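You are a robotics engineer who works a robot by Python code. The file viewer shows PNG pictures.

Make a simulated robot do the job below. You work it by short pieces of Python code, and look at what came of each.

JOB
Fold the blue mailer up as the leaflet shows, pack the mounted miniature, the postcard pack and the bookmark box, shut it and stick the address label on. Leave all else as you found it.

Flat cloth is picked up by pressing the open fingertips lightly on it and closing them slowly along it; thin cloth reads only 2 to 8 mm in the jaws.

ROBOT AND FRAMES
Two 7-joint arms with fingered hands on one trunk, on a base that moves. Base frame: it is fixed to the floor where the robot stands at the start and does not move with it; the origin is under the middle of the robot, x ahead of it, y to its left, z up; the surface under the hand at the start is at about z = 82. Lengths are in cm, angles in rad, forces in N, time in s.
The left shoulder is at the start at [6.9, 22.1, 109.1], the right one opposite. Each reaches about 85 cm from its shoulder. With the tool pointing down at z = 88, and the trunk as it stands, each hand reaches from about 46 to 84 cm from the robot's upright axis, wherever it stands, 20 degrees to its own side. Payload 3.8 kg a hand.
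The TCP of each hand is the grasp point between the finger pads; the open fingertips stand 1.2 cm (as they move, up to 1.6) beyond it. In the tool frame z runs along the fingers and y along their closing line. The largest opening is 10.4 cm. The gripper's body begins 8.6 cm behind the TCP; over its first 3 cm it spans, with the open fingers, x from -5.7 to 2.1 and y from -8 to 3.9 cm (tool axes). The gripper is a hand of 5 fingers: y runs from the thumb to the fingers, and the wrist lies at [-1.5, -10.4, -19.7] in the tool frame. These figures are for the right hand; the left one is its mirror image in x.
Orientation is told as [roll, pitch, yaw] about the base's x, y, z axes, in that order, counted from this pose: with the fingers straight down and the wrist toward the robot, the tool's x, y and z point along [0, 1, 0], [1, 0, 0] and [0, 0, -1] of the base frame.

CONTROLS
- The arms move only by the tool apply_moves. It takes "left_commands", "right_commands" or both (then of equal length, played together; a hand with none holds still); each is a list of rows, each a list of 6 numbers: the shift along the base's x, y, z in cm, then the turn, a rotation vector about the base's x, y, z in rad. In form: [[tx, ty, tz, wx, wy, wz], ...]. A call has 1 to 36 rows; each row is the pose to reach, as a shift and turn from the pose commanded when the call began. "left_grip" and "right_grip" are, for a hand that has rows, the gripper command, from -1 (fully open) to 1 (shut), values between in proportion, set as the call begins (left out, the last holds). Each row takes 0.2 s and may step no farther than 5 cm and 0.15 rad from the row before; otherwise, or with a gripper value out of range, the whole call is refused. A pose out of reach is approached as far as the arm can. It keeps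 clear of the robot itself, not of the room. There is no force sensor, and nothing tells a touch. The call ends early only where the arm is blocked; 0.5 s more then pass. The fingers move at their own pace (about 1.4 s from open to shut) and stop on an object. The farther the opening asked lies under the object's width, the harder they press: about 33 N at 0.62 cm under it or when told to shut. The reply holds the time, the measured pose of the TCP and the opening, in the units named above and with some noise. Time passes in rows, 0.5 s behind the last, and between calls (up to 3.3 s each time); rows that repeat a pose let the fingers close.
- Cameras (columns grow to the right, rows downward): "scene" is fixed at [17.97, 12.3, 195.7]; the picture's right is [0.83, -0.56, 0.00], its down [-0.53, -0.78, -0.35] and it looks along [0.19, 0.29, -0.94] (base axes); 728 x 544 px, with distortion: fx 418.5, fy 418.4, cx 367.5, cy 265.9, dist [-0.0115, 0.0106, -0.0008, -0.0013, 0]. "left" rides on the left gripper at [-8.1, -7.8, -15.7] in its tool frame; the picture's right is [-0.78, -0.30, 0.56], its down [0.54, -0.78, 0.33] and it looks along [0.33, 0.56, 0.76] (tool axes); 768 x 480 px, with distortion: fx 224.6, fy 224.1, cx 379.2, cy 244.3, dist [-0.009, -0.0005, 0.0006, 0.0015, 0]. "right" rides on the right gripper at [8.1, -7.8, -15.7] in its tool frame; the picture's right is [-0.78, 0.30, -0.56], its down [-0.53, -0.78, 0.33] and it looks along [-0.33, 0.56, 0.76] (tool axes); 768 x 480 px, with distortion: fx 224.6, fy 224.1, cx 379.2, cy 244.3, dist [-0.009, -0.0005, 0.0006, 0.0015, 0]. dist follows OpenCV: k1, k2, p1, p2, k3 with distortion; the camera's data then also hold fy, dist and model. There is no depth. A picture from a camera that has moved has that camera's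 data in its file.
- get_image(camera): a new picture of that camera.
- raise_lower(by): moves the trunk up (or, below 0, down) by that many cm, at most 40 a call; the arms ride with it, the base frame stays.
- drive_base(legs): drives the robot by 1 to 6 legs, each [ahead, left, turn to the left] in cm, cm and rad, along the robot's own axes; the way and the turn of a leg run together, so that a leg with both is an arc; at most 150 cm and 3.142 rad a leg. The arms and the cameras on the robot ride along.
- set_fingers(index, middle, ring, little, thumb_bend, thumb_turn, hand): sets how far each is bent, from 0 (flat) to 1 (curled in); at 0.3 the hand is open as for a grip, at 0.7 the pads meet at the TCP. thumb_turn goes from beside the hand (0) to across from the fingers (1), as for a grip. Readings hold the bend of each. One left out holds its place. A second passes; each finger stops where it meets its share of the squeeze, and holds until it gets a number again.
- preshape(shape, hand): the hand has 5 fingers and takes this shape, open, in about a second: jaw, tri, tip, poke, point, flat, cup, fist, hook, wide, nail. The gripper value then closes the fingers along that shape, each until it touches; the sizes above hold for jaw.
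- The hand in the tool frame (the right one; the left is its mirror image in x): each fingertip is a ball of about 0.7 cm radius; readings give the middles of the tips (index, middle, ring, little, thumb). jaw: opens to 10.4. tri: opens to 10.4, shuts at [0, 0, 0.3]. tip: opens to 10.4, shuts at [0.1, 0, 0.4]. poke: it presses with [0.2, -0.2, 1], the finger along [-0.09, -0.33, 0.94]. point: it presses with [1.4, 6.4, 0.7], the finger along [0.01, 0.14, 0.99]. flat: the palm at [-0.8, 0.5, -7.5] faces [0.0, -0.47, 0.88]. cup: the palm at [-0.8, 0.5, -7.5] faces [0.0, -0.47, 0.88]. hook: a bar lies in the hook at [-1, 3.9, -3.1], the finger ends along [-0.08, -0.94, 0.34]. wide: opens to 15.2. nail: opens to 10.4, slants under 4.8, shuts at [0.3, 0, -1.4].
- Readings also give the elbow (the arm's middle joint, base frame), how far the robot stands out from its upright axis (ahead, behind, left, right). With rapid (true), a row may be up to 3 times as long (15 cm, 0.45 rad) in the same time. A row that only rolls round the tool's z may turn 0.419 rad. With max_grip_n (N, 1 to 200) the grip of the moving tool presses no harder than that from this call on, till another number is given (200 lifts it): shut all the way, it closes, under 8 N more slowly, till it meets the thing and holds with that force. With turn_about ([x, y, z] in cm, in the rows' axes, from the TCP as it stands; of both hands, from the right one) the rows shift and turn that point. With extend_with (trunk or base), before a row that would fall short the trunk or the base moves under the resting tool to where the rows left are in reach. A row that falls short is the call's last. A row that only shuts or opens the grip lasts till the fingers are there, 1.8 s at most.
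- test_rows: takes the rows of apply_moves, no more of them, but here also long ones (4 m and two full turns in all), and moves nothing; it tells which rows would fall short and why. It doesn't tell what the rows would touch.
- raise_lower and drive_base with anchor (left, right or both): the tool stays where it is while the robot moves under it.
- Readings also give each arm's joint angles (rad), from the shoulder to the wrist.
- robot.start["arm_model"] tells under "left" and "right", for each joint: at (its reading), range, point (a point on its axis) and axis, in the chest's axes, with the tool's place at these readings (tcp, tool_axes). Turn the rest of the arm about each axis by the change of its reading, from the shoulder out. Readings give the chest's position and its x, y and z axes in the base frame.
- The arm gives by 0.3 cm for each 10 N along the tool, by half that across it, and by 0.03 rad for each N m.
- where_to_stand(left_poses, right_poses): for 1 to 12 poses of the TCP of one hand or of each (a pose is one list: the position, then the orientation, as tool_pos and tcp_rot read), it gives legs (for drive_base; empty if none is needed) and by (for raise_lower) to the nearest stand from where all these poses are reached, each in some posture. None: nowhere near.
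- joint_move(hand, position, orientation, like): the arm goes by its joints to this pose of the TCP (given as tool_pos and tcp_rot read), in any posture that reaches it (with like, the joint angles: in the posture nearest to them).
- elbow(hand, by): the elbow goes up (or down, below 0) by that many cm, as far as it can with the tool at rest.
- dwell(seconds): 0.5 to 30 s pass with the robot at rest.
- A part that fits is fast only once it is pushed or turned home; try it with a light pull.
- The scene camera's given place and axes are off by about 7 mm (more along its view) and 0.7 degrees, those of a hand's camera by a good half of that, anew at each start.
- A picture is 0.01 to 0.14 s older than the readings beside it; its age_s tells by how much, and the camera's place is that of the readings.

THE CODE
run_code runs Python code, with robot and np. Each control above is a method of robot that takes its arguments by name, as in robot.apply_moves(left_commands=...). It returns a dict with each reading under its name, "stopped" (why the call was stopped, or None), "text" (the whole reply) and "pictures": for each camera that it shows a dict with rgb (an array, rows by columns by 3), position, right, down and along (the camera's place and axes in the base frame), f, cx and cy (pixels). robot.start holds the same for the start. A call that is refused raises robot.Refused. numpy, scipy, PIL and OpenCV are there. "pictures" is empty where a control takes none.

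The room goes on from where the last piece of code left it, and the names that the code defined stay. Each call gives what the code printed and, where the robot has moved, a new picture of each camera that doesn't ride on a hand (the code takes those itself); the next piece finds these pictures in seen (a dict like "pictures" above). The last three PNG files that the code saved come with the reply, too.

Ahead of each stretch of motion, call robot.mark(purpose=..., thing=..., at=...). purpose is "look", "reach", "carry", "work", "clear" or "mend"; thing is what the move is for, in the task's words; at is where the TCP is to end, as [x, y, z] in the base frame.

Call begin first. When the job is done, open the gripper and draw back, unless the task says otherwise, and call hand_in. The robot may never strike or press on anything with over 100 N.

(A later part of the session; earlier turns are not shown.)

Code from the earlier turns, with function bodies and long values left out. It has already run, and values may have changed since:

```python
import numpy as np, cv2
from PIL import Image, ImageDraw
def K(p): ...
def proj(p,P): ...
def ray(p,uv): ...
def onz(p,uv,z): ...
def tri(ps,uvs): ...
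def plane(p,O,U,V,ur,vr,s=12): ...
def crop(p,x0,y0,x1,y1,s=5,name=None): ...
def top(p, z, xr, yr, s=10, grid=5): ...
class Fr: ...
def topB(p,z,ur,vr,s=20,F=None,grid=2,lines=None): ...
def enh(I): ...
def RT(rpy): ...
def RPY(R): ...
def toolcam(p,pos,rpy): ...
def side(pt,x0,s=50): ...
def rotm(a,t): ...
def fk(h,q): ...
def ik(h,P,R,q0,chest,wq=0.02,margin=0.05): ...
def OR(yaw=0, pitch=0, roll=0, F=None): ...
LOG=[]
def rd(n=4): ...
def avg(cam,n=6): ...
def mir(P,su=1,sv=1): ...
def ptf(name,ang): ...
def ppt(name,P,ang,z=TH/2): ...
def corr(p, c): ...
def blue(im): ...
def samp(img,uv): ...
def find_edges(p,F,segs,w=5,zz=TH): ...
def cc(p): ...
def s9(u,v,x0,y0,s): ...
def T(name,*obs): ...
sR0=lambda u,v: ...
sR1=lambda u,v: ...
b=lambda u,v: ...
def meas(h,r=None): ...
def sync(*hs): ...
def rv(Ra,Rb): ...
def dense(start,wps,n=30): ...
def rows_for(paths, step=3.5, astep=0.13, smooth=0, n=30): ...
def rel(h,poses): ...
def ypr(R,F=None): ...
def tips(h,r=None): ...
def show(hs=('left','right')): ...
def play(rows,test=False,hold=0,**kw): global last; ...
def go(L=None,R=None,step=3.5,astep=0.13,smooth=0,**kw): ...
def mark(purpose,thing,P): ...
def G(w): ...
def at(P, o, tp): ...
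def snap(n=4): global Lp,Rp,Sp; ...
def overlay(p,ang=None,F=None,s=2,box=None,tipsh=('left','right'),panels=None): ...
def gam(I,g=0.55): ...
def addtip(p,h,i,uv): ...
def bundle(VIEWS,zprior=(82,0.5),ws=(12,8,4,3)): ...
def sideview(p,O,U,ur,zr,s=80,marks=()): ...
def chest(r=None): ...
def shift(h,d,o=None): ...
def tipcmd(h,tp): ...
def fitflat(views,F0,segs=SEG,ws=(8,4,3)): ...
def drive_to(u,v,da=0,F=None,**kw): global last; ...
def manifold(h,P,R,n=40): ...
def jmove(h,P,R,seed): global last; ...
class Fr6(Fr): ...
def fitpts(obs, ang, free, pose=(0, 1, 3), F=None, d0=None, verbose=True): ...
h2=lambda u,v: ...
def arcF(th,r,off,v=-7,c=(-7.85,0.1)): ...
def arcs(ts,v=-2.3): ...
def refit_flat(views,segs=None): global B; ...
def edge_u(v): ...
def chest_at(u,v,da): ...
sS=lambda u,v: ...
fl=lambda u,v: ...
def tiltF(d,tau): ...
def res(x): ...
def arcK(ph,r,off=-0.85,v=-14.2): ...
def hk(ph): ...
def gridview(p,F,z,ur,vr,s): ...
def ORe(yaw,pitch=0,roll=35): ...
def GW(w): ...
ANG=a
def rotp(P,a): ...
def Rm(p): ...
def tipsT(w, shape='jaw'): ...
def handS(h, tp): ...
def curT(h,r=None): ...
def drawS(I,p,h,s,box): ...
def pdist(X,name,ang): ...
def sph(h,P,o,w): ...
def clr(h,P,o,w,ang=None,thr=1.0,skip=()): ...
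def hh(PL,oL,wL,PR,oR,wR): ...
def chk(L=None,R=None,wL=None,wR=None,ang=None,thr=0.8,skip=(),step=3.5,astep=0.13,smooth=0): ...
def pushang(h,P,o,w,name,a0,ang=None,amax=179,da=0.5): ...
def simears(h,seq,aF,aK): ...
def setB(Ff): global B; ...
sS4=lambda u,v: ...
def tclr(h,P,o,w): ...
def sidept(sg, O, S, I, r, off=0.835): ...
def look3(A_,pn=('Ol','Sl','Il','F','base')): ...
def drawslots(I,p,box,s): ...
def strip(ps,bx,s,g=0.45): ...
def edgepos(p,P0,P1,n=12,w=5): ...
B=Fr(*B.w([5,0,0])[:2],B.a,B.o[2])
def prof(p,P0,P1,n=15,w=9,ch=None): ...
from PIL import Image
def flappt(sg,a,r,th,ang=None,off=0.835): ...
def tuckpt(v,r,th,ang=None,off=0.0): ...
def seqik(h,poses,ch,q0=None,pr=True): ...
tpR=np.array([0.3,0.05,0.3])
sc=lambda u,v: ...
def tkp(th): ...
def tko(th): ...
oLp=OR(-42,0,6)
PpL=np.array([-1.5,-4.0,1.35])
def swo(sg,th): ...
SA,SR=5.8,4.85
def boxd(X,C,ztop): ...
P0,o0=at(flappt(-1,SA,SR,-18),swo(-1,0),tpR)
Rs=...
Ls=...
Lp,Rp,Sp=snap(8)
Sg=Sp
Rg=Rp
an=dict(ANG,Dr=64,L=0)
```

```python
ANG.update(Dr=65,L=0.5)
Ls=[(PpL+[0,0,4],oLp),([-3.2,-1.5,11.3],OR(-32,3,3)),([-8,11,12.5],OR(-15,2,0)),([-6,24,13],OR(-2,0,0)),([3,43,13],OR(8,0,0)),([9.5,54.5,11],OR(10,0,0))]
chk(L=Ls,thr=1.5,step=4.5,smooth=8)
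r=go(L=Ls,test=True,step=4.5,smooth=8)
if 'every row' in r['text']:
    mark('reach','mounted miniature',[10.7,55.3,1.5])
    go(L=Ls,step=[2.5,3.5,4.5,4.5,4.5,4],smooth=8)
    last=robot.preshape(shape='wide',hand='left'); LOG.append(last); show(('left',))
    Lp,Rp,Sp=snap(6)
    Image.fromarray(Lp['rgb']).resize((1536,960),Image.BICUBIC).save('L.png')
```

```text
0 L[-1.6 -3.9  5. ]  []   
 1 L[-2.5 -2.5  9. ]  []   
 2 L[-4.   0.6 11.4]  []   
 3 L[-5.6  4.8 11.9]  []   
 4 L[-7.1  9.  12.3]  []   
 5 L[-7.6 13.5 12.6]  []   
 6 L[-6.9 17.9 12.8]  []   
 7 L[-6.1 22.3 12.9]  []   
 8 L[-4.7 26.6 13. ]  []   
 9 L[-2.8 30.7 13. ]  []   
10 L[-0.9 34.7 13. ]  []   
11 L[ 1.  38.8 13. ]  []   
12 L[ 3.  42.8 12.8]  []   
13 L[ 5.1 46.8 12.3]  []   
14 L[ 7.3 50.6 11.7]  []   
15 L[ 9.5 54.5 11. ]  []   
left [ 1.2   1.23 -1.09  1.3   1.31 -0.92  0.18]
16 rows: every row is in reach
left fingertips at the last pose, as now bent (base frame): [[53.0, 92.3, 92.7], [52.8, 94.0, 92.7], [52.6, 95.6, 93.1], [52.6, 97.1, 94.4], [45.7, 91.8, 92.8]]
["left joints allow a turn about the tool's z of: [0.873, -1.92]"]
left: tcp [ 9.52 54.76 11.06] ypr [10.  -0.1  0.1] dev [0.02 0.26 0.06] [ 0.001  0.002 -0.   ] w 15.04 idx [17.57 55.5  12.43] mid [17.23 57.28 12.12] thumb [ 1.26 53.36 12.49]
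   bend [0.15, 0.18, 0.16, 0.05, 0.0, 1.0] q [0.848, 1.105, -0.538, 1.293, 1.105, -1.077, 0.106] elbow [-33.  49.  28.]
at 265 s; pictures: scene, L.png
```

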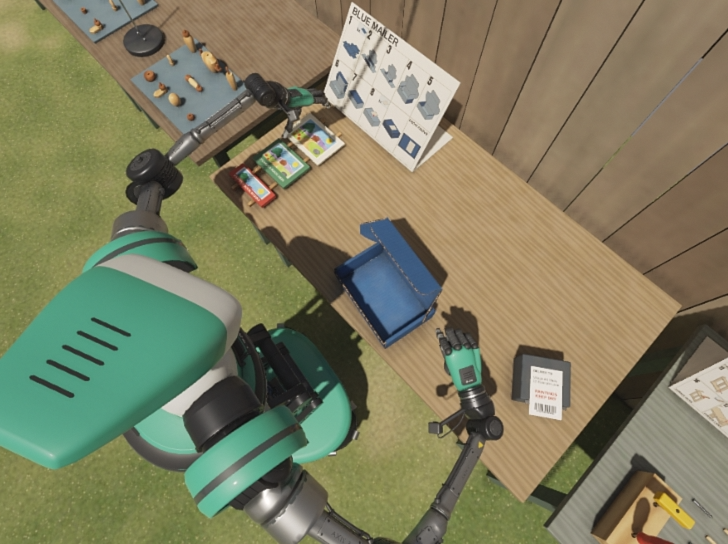

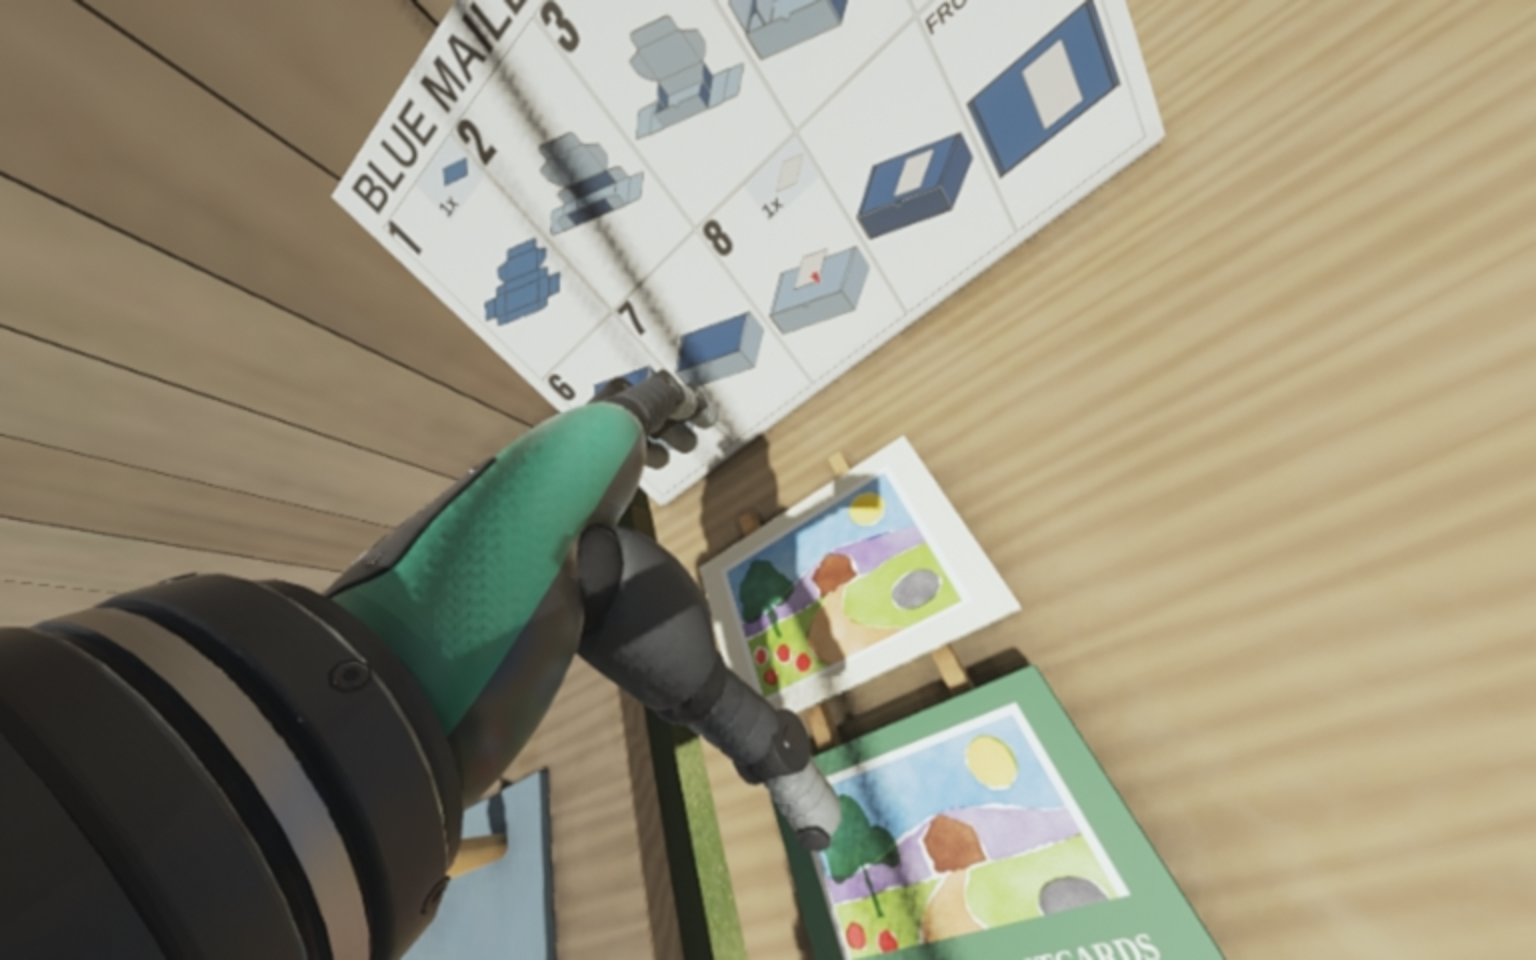

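```python
Lg=Lp
sg_=lambda u,v:s9(u,v,215,100,9)
prs={'mini FR':((904,436),(1172,392)),'mini NR':((1021,606),(925,590)),'mini FL':((699,566),(852,113)),'post FR':((1033,667),(855,598)),'railR':((838,458),(1130,300)),'railL':((748,518),(975,175)),'sun':((867,508),(1030,368)),'stone':((916,590),(915,463)),'psun':((991,762),(723,580))}
for k,(a,b_) in prs.items():
    X,e=tri([cc(Lg),cc(Sg)],[h2(*a),sg_(*b_)]); print(k,np.round(B.l(X),2),np.round(e,2))
crop(Lg,330,200,540,400,6).save('L.png')
topB(cc(Lg),1.7,(-8,22),(42,68),s=35,grid=1).save('T.png')
crop(Rg,150,180,260,260,10).save('R.png')
```

```text
mini FR [17.96 48.32  1.88] [0.11 0.11]
mini NR [ 6.59 46.18  1.86] [0.05 0.05]
mini FL [14.49 64.29  2.95] [0.08 0.08]
post FR [ 4.05 46.67  2.77] [0.09 0.09]
railR [19.05 52.97  1.12] [0.17 0.17]
railL [17.13 60.35  1.78] [0.09 0.09]
sun [14.19 51.72  2.29] [0.09 0.09]
stone [ 8.7  50.46  2.46] [0.07 0.07]
psun [ 0.72 49.72  2.86] [0.03 0.03]
at 265 s; pictures: L.png, T.png, R.png
```

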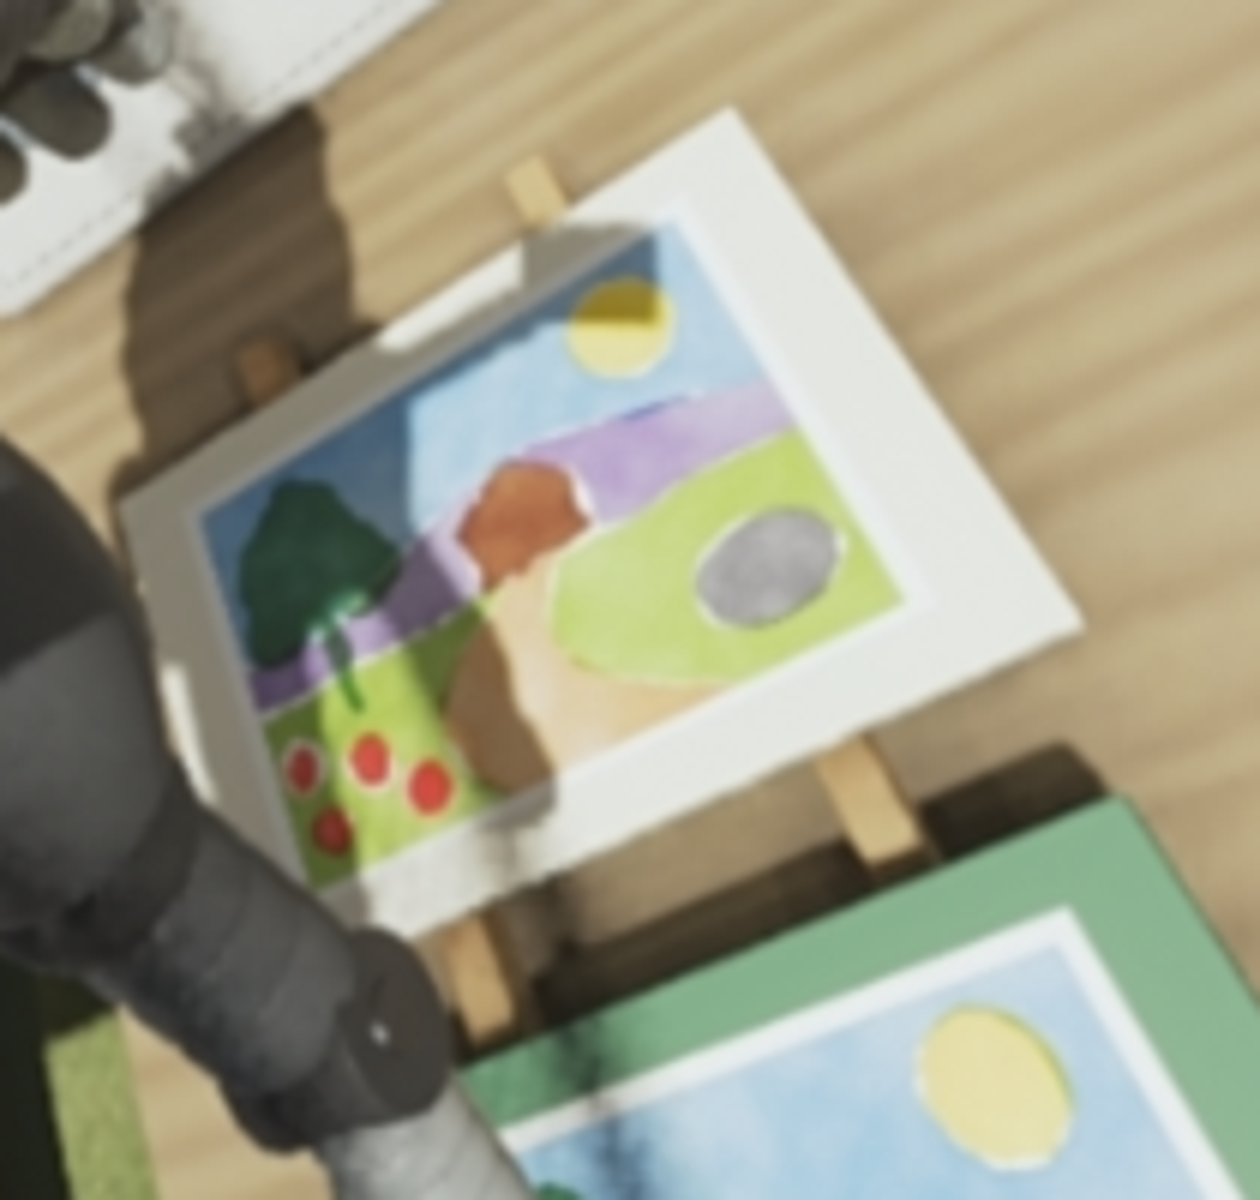

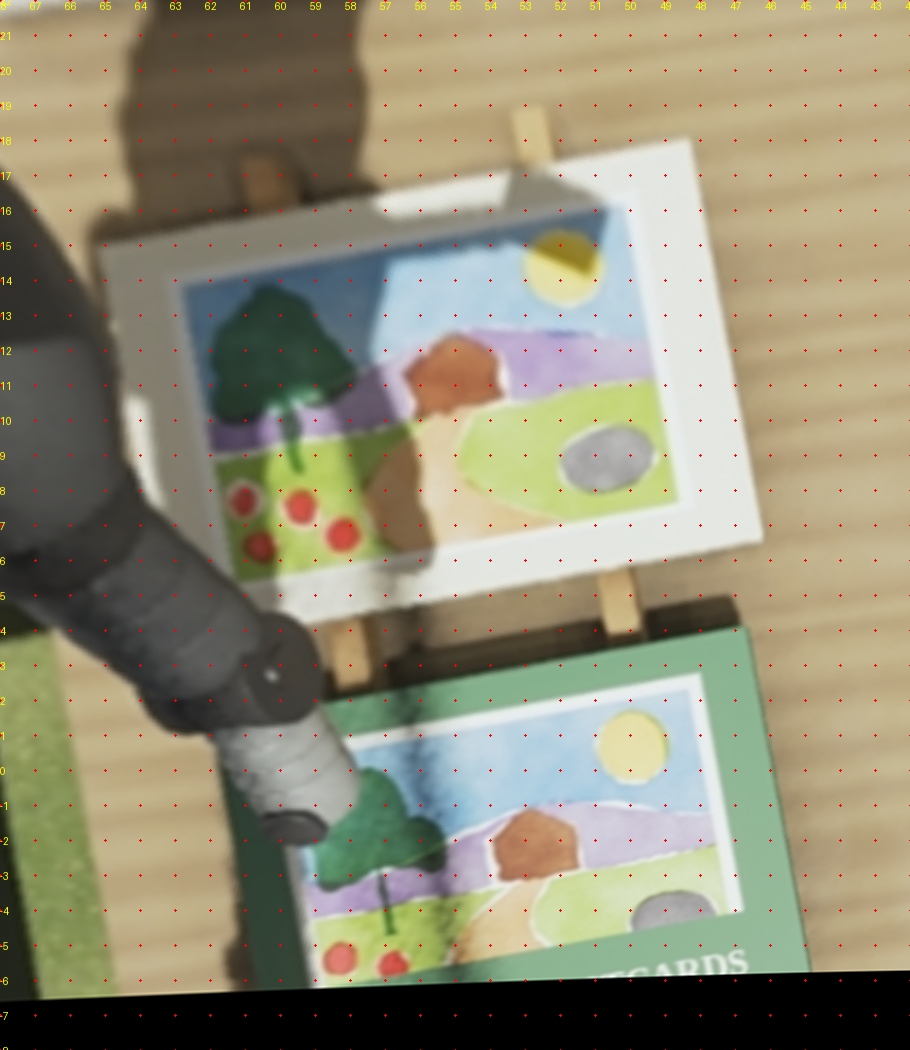

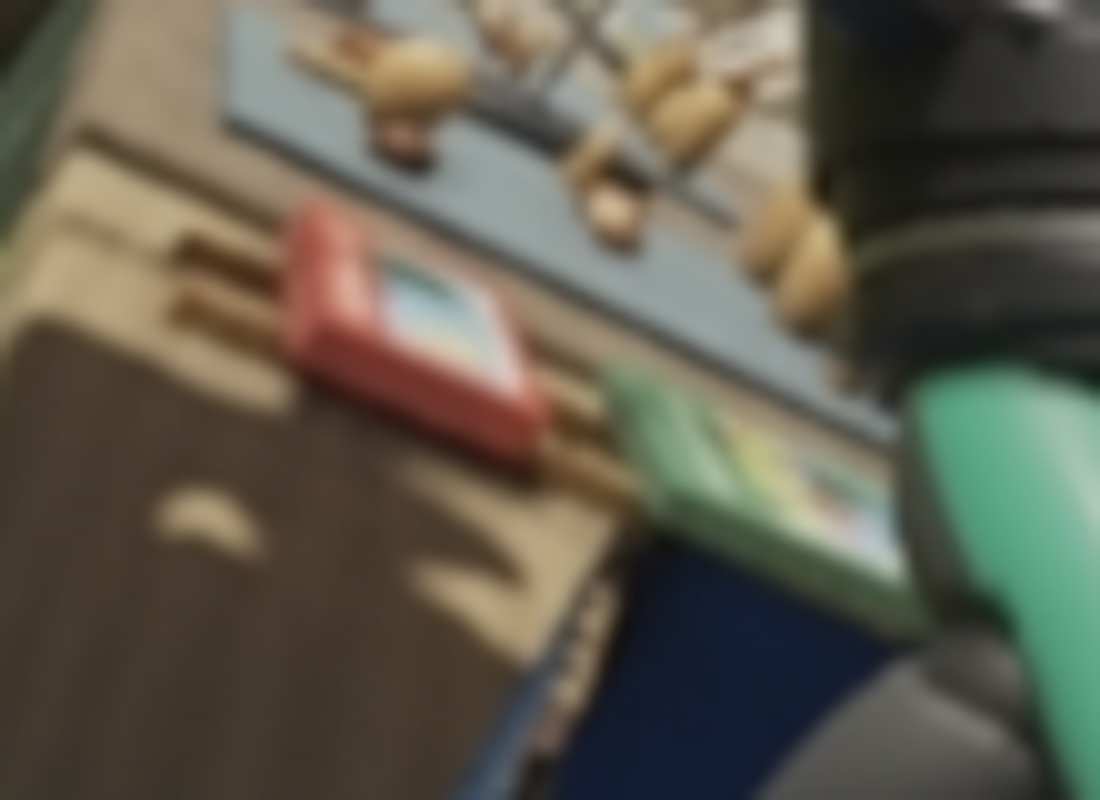

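```python
oM=OR(10,0,0)
Cm=np.array([10.8,55.7,0]); ex=np.array([-np.sin(np.radians(10)),np.cos(np.radians(10)),0]); ey=np.array([np.cos(np.radians(10)),np.sin(np.radians(10)),0])
go(L=[(Cm-0.5*ex+0.25*ey+[0,0,4.6],oM)],left_grip=GW(12.7),step=2.2,hold=1); show(('left',)); print(curT('left'))
Lp,Rp,Sp=snap(6); Lg2=Lp
crop(Lp,330,170,590,420,5).save('L.png')
Image.fromarray(Rp['rgb']).resize((1536,960),Image.BICUBIC).save('R.png')
```

```text
["left joints allow a turn about the tool's z of: [0.698, -1.745]"]
left: tcp [11.1  55.27  4.57] ypr [10.  -0.1  0.1] dev [-0.03  0.02 -0.03] [ 0.001  0.002 -0.   ] w 12.83 idx [18.01 55.9   4.92] mid [17.89 57.55  4.85] thumb [ 4.26 54.    5.12]
   bend [0.25, 0.24, 0.23, 0.16, 0.0, 1.0] q [0.836, 0.984, -0.567, 1.114, 1.066, -0.953, 0.021] elbow [-32.  47.  25.]
[[ 0.58  6.91 -0.36]
 [-1.06  7.08 -0.29]
 [-2.83  7.09 -0.74]
 [-4.25  6.82 -2.7 ]
 [ 0.07 -6.96 -0.54]]
at 266 s; pictures: scene, L.png, R.png
```

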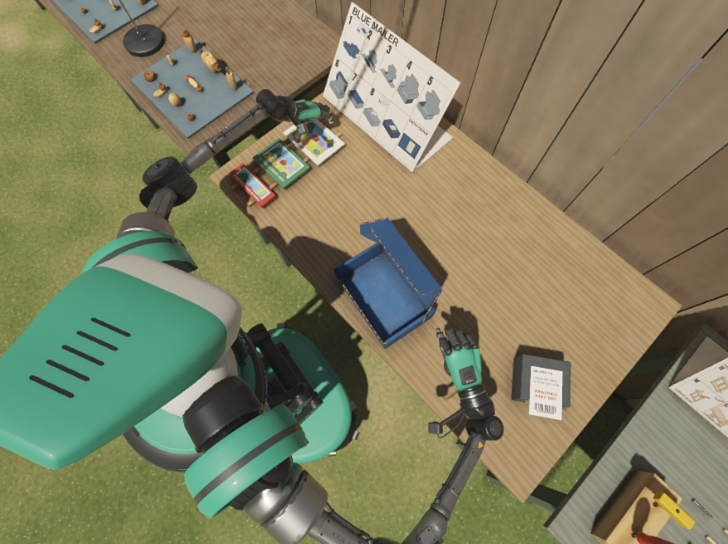

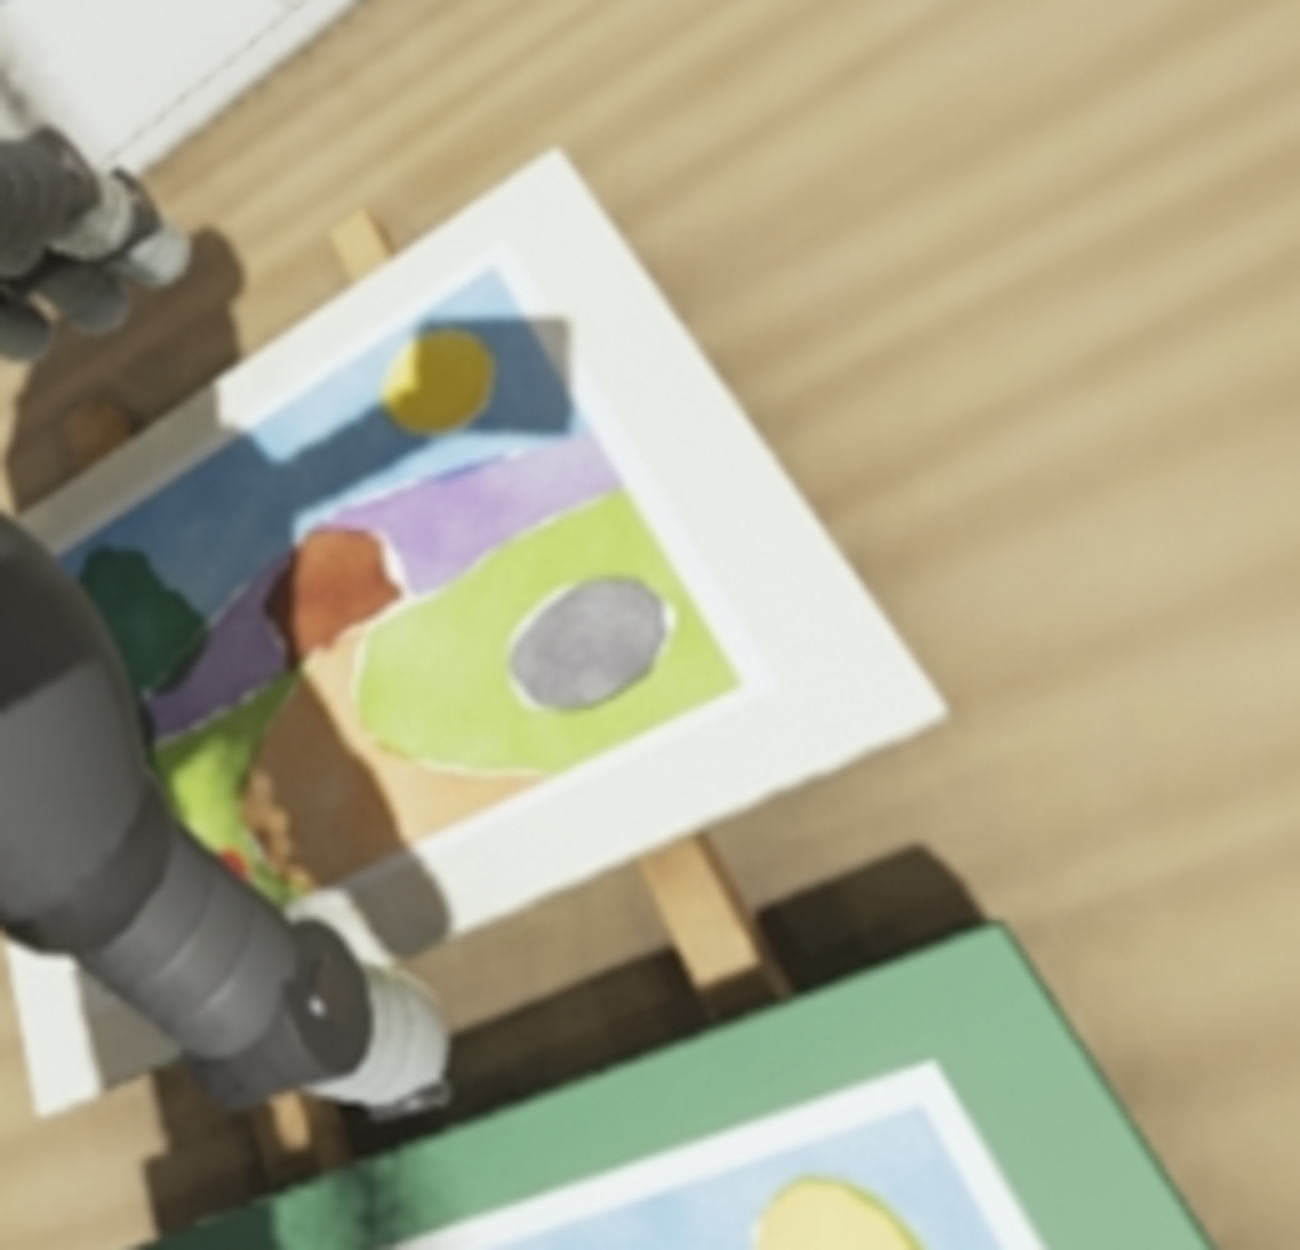

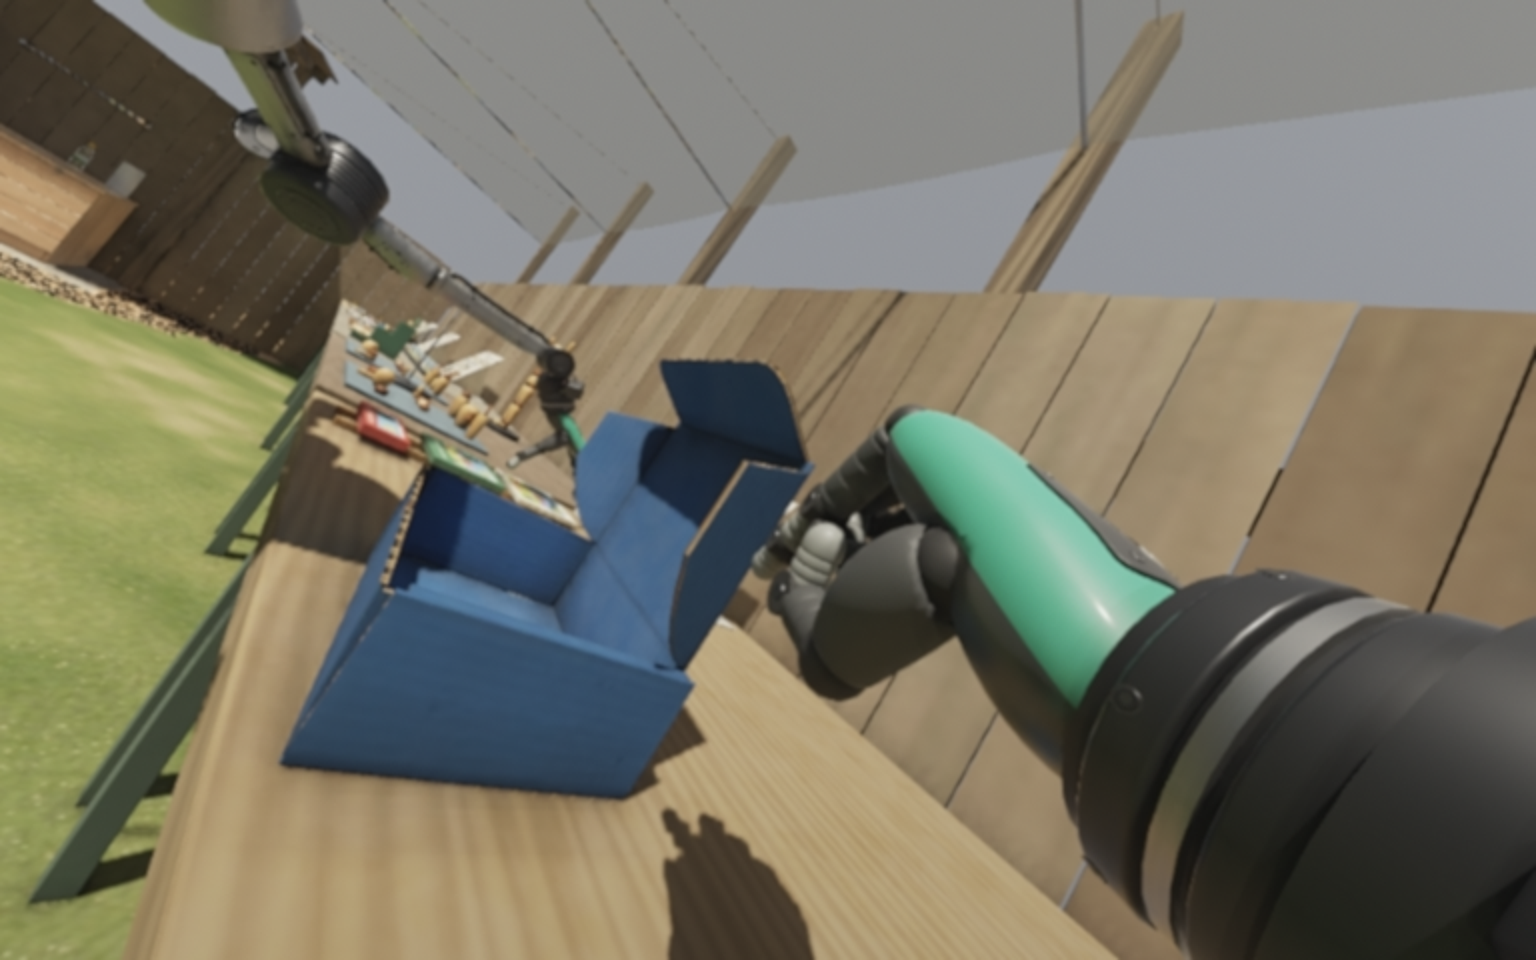

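```python
a_=lambda u,v:s9(u,v,330,200,6); b_=lambda u,v:s9(u,v,330,170,5)
prs={'FR':((733,106),(559,148)),'NR':((1086,627),(949,712)),'pNR':((905,600),(739,684)),'pFR':((677,217),(497,266)),'stone':((770,568),(591,644)),'postFR':((1122,793),(998,921)),'postfr':((1068,907),(935,1061)),'rail':((540,157),(363,209))}
for k,(p,q) in prs.items():
    X,e=tri([cc(Lg),cc(Lg2)],[a_(*p),b_(*q)]); print(k,np.round(B.l(X),2),np.round(e,2))
# dense: best plane height by matching the two rectified views
def rect(p,z,ur,vr,s=12): return plane(cc(p),B.w([ur[1],vr[1],z]),-B.R[:,1],-B.R[:,0],(0,vr[1]-vr[0]),(0,ur[1]-ur[0]),s).astype(np.float32)
def hp(I): g=np.log(I+5); g=g[...,2]-g[...,1]; return g-cv2.GaussianBlur(g,(0,0),8)
for nm,ur,vr in [('mini',(7,13),(48,55)),('post',(-1,3),(48,55))]:
    sc_=[]
    zs=np.arange(0.6,3.8,0.1)
    for z in zs:
        A_,B_=hp(rect(Lg,z,ur,vr)),hp(rect(Lg2,z,ur,vr)); sc_.append(np.corrcoef(A_.ravel(),B_.ravel())[0,1])
    print(nm,zs[np.argmax(sc_)],max(sc_))
for nm,ur,vr in [('table',(2,18),(34,44))]:
    sc_=[]; zs=np.arange(-1.5,1.5,0.1)
    for z in zs:
        f_=lambda I:(lambda g:cv2.GaussianBlur(g,(0,0),2)-cv2.GaussianBlur(g,(0,0),12))(np.log(I.mean(2)+5))
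        A_,B_=f_(rect(Lg,z,ur,vr)),f_(rect(Lg2,z,ur,vr)); sc_.append(np.corrcoef(A_.ravel(),B_.ravel())[0,1])
    print(nm,zs[np.argmax(sc_)],max(sc_))
for z in (1.4,1.8): print(z,np.round(B.l(onz(cc(Lg2),[b_(559,148),b_(949,712),b_(38,1116)],B.o[2]+z)),2))
# side views taken earlier by the right camera
crop(Rp,205,205,300,275,12).save('R.png')
```

```text
FR [17.68 48.25  2.24] [0.04 0.04]
NR [ 7.28 46.38 -3.52] [0. 0.]
pNR [ 7.67 48.63  2.02] [0.07 0.07]
pFR [15.52 49.9   2.87] [0.04 0.04]
stone [ 8.63 50.35  2.88] [0.06 0.06]
postFR [ 4.18 46.79  0.5 ] [0.04 0.04]
postfr [ 2.77 48.1   1.25] [0.05 0.05]
rail [18.57 52.34  2.19] [0. 0.]
mini 2.1999999999999997 0.9185143385209529
post 1.4 0.9426835430287507
table -1.4 0.07308594263227014
1.4 [[18.29 48.41  1.4 ]
 [ 6.75 46.29  1.4 ]
 [ 3.63 63.45  1.4 ]]
1.8 [[18.   48.35  1.8 ]
 [ 6.71 46.28  1.8 ]
 [ 3.66 63.07  1.8 ]]
at 266 s; pictures: R.png
```

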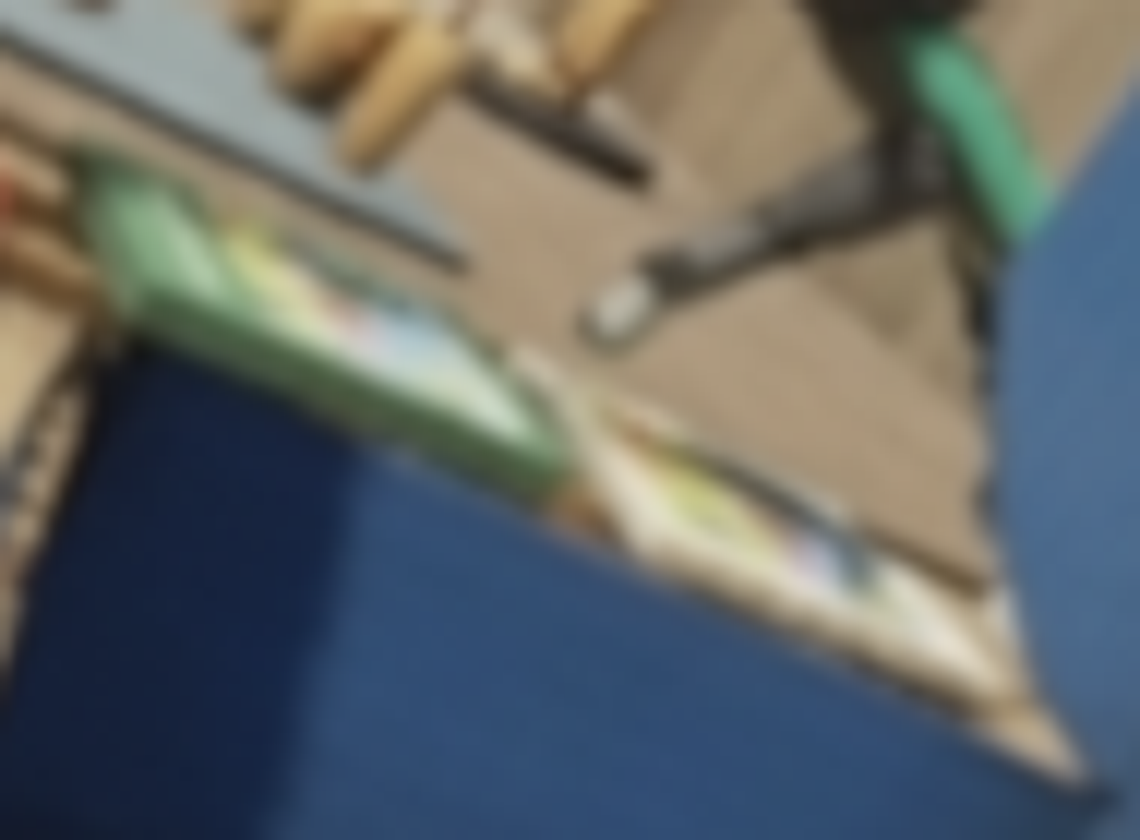

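```python
c_=lambda u,v:np.array(s9(u,v,205,205,12)); q=cc(Rp)
off=c_(618,316)-proj(q,tips('left')[4])[0]; print('offset px',off)
def hz(u,v,pix):
    zs=np.arange(-1,5,0.02); d=np.linalg.norm(proj(q,B.w(np.c_[np.full(len(zs),u),np.full(len(zs),v),zs]))+off-pix,axis=1); return round(zs[d.argmin()],2),round(d.min(),2)
for nm,u,v,p in [('mini NR top',6.7,46.3,(650,545)),('mini NL top',3.65,63.2,(515,345)),('post FR top',4.1,46.7,(572,465)),('post NR top',-6.4,44.8,(135,297)),('post FR bot',4.1,46.7,(548,508)),('post NL',-9,59.7,(80,150))]: print(nm,hz(u,v,c_(*p)))
I=crop(Rp,150,180,310,290,9); d=ImageDraw.Draw(I)
def dr(P,col):
    uv=proj(q,B.w(np.array(P)))+off; d.line([((u-150+.5)*9-.5,(v-180+.5)*9-.5) for u,v in uv],fill=col)
for z,col in [(1.7,(255,0,0)),(0.9,(255,255,0))]:
    dr([(18,48.35,z),(6.7,46.3,z),(3.65,63.2,z),(15,65.2,z),(18,48.35,z)],col)
for z,col in [(2.2,(255,0,0)),(0.9,(255,255,0))]:
    dr([(4.1,46.7,z),(-6.4,44.8,z),(-9.1,59.8,z),(1.4,61.7,z),(4.1,46.7,z)],col)
    dr([(-9.6,43.9,z),(-15.1,42.9,z),(-17.9,58.8,z),(-12.4,59.8,z),(-9.6,43.9,z)],col)
I.save('R.png')
```

```text
offset px [ 0.645 -1.539]
mini NR top (np.float64(1.18), np.float64(0.64))
mini NL top (np.float64(1.6), np.float64(0.51))
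post FR top (np.float64(2.08), np.float64(0.39))
post NR top (np.float64(1.44), np.float64(0.78))
post FR bot (np.float64(0.82), np.float64(0.8))
post NL (np.float64(1.52), np.float64(1.56))
at 266 s; pictures: R.png
```

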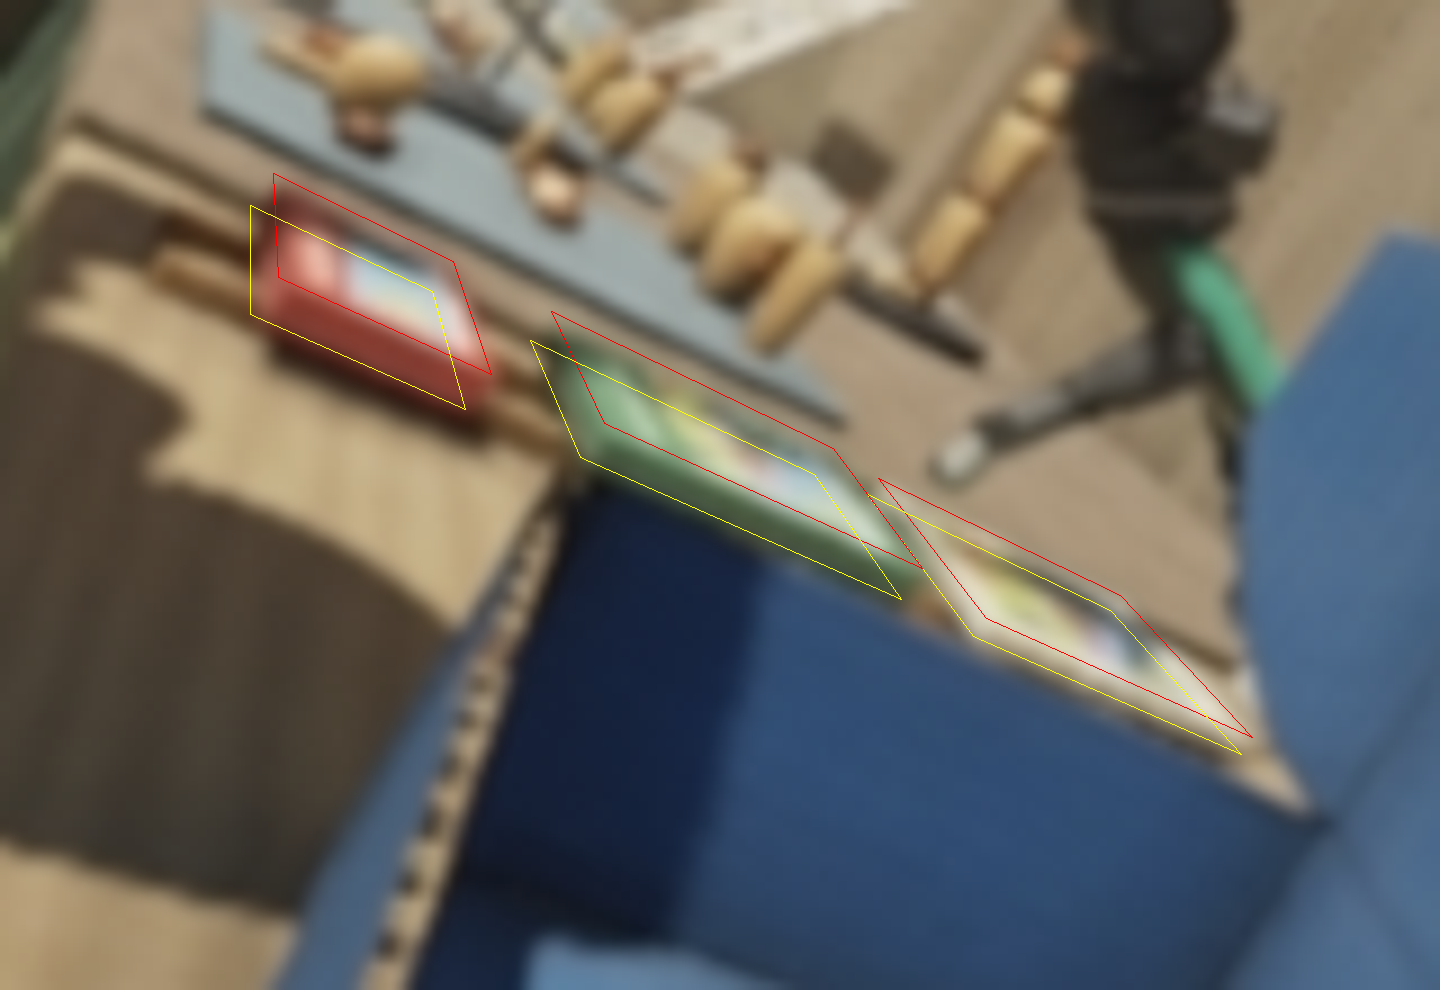

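```python
oM=OR(10.2,0,0)
Pg=np.array([10.93,55.87,0.98])-0.8*ex+0.15*ey; print(Pg)
go(L=[(Pg,oM)],step=1.3); show(('left',))
mark('carry','mounted miniature',[0,0,1.2])
go(L=[(Pg,oM)],left_grip=1,max_grip_n=10,hold=4); show(('left',)); print(curT('left'))
Lp,Rp,Sp=snap(3)
crop(Lp,330,170,590,420,5).save('L.png')
```

```text
[11.217 55.108  0.98 ]
["left joints allow a turn about the tool's z of: [0.698, -1.571]"]
left: tcp [11.16 55.09  0.96] ypr [10.  -0.2  0.1] dev [-0.05 -0.01 -0.02] [ 0.     0.004 -0.004] w 12.76 idx [18.18 55.71  1.3 ] mid [17.95 57.37  1.22] thumb [ 4.16 53.9   1.44]
   bend [0.24, 0.24, 0.23, 0.16, 0.0, 1.0] q [0.799, 0.942, -0.574, 1.056, 1.058, -0.881, -0.003] elbow [-31.  47.  23.]
["left joints allow a turn about the tool's z of: [0.698, -1.571]"]
left: tcp [10.91 55.04  1.05] ypr [ 9.9 -0.3  0.2] dev [-0.31 -0.07  0.07] [ 0.002  0.005 -0.006] w 11.37 idx [17.2  55.59  0.97] mid [16.65 57.11  0.75] thumb [ 4.44 53.83  1.18]
   bend [0.29, 0.3, 0.29, 0.34, 0.18, 0.97] q [0.801, 0.944, -0.574, 1.058, 1.059, -0.887, -0.005] elbow [-31.  47.  24.]
[[ 0.54  6.3   0.05]
 [-1.05  6.02  0.27]
 [-2.77  6.1  -0.01]
 [-4.3   5.5  -1.81]
 [ 0.08 -6.58 -0.1 ]]
at 269 s; pictures: scene, L.png
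```

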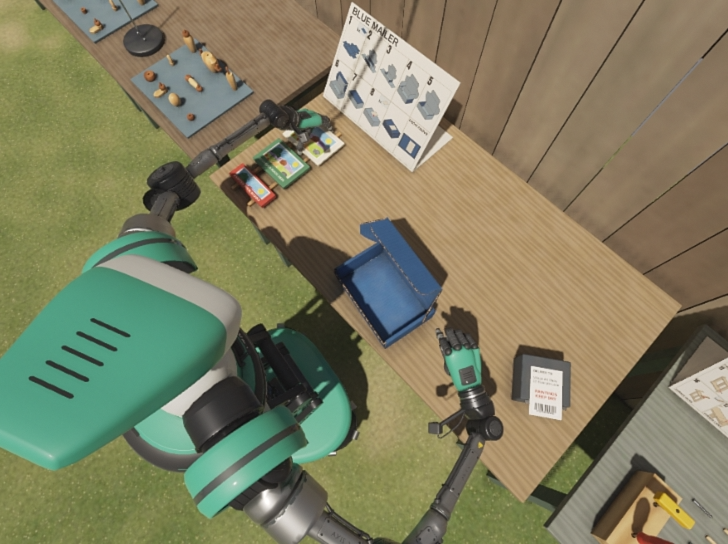

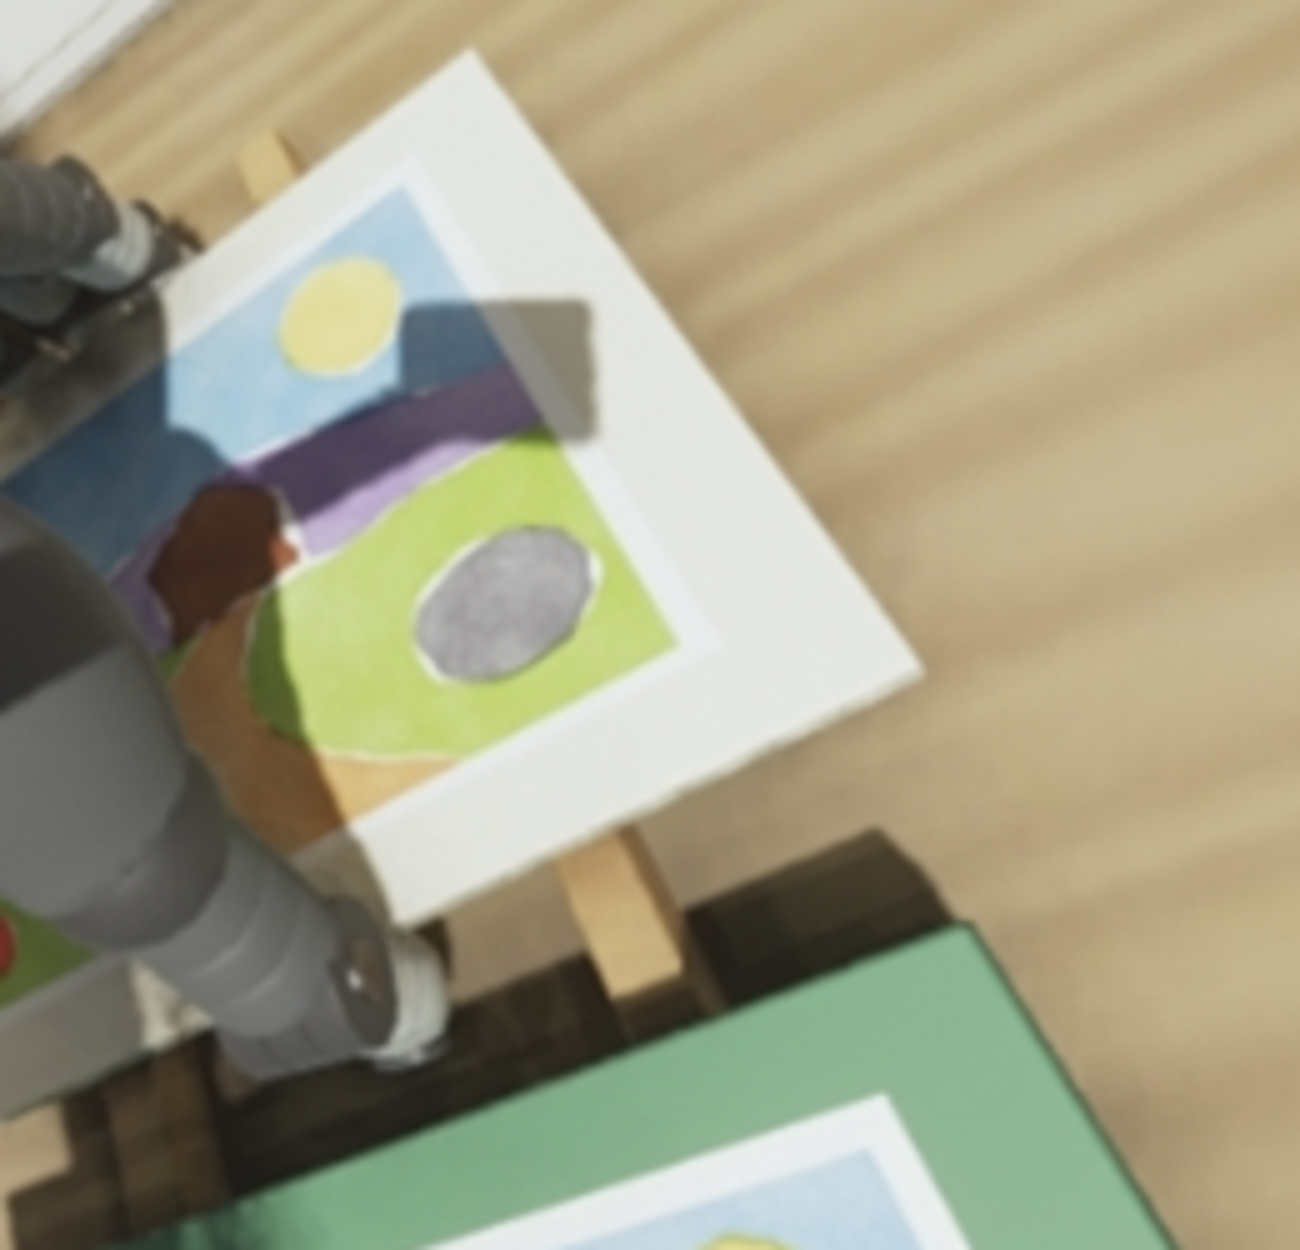

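```python
Lh0=Lp
go(L=[(Pg+[-0.15,0,1.0],oM),(Pg+[-0.5,-0.5,4.0],oM)],step=[0.5,1.5]); show(('left',)); print(curT('left'))
Lp,Rp,Sp=snap(4)
strip([Lh0,Lp],(310,160,560,420),3,0.9).save('L.png'); crop(Rp,205,185,310,275,10).save('R.png')
```

```text
["left joints allow a turn about the tool's z of: [0.698, -1.745]"]
left: tcp [10.53 54.71  4.9 ] ypr [10.1 -0.1  0.2] dev [-0.19  0.11 -0.08] [ 0.003  0.002 -0.002] w 11.37 idx [16.72 55.19  4.83] mid [16.14 56.89  4.52] thumb [ 4.15 53.6   5.14]
   bend [0.3, 0.3, 0.3, 0.35, 0.13, 0.97] q [0.805, 1.007, -0.552, 1.173, 1.058, -0.963, 0.059] elbow [-32.  48.  25.]
[[ 0.62  6.18  0.06]
 [-1.16  5.91  0.37]
 [-2.66  6.04  0.  ]
 [-4.26  5.41 -1.76]
 [-0.02 -6.48 -0.23]]
at 271 s; pictures: scene, L.png, R.png
```

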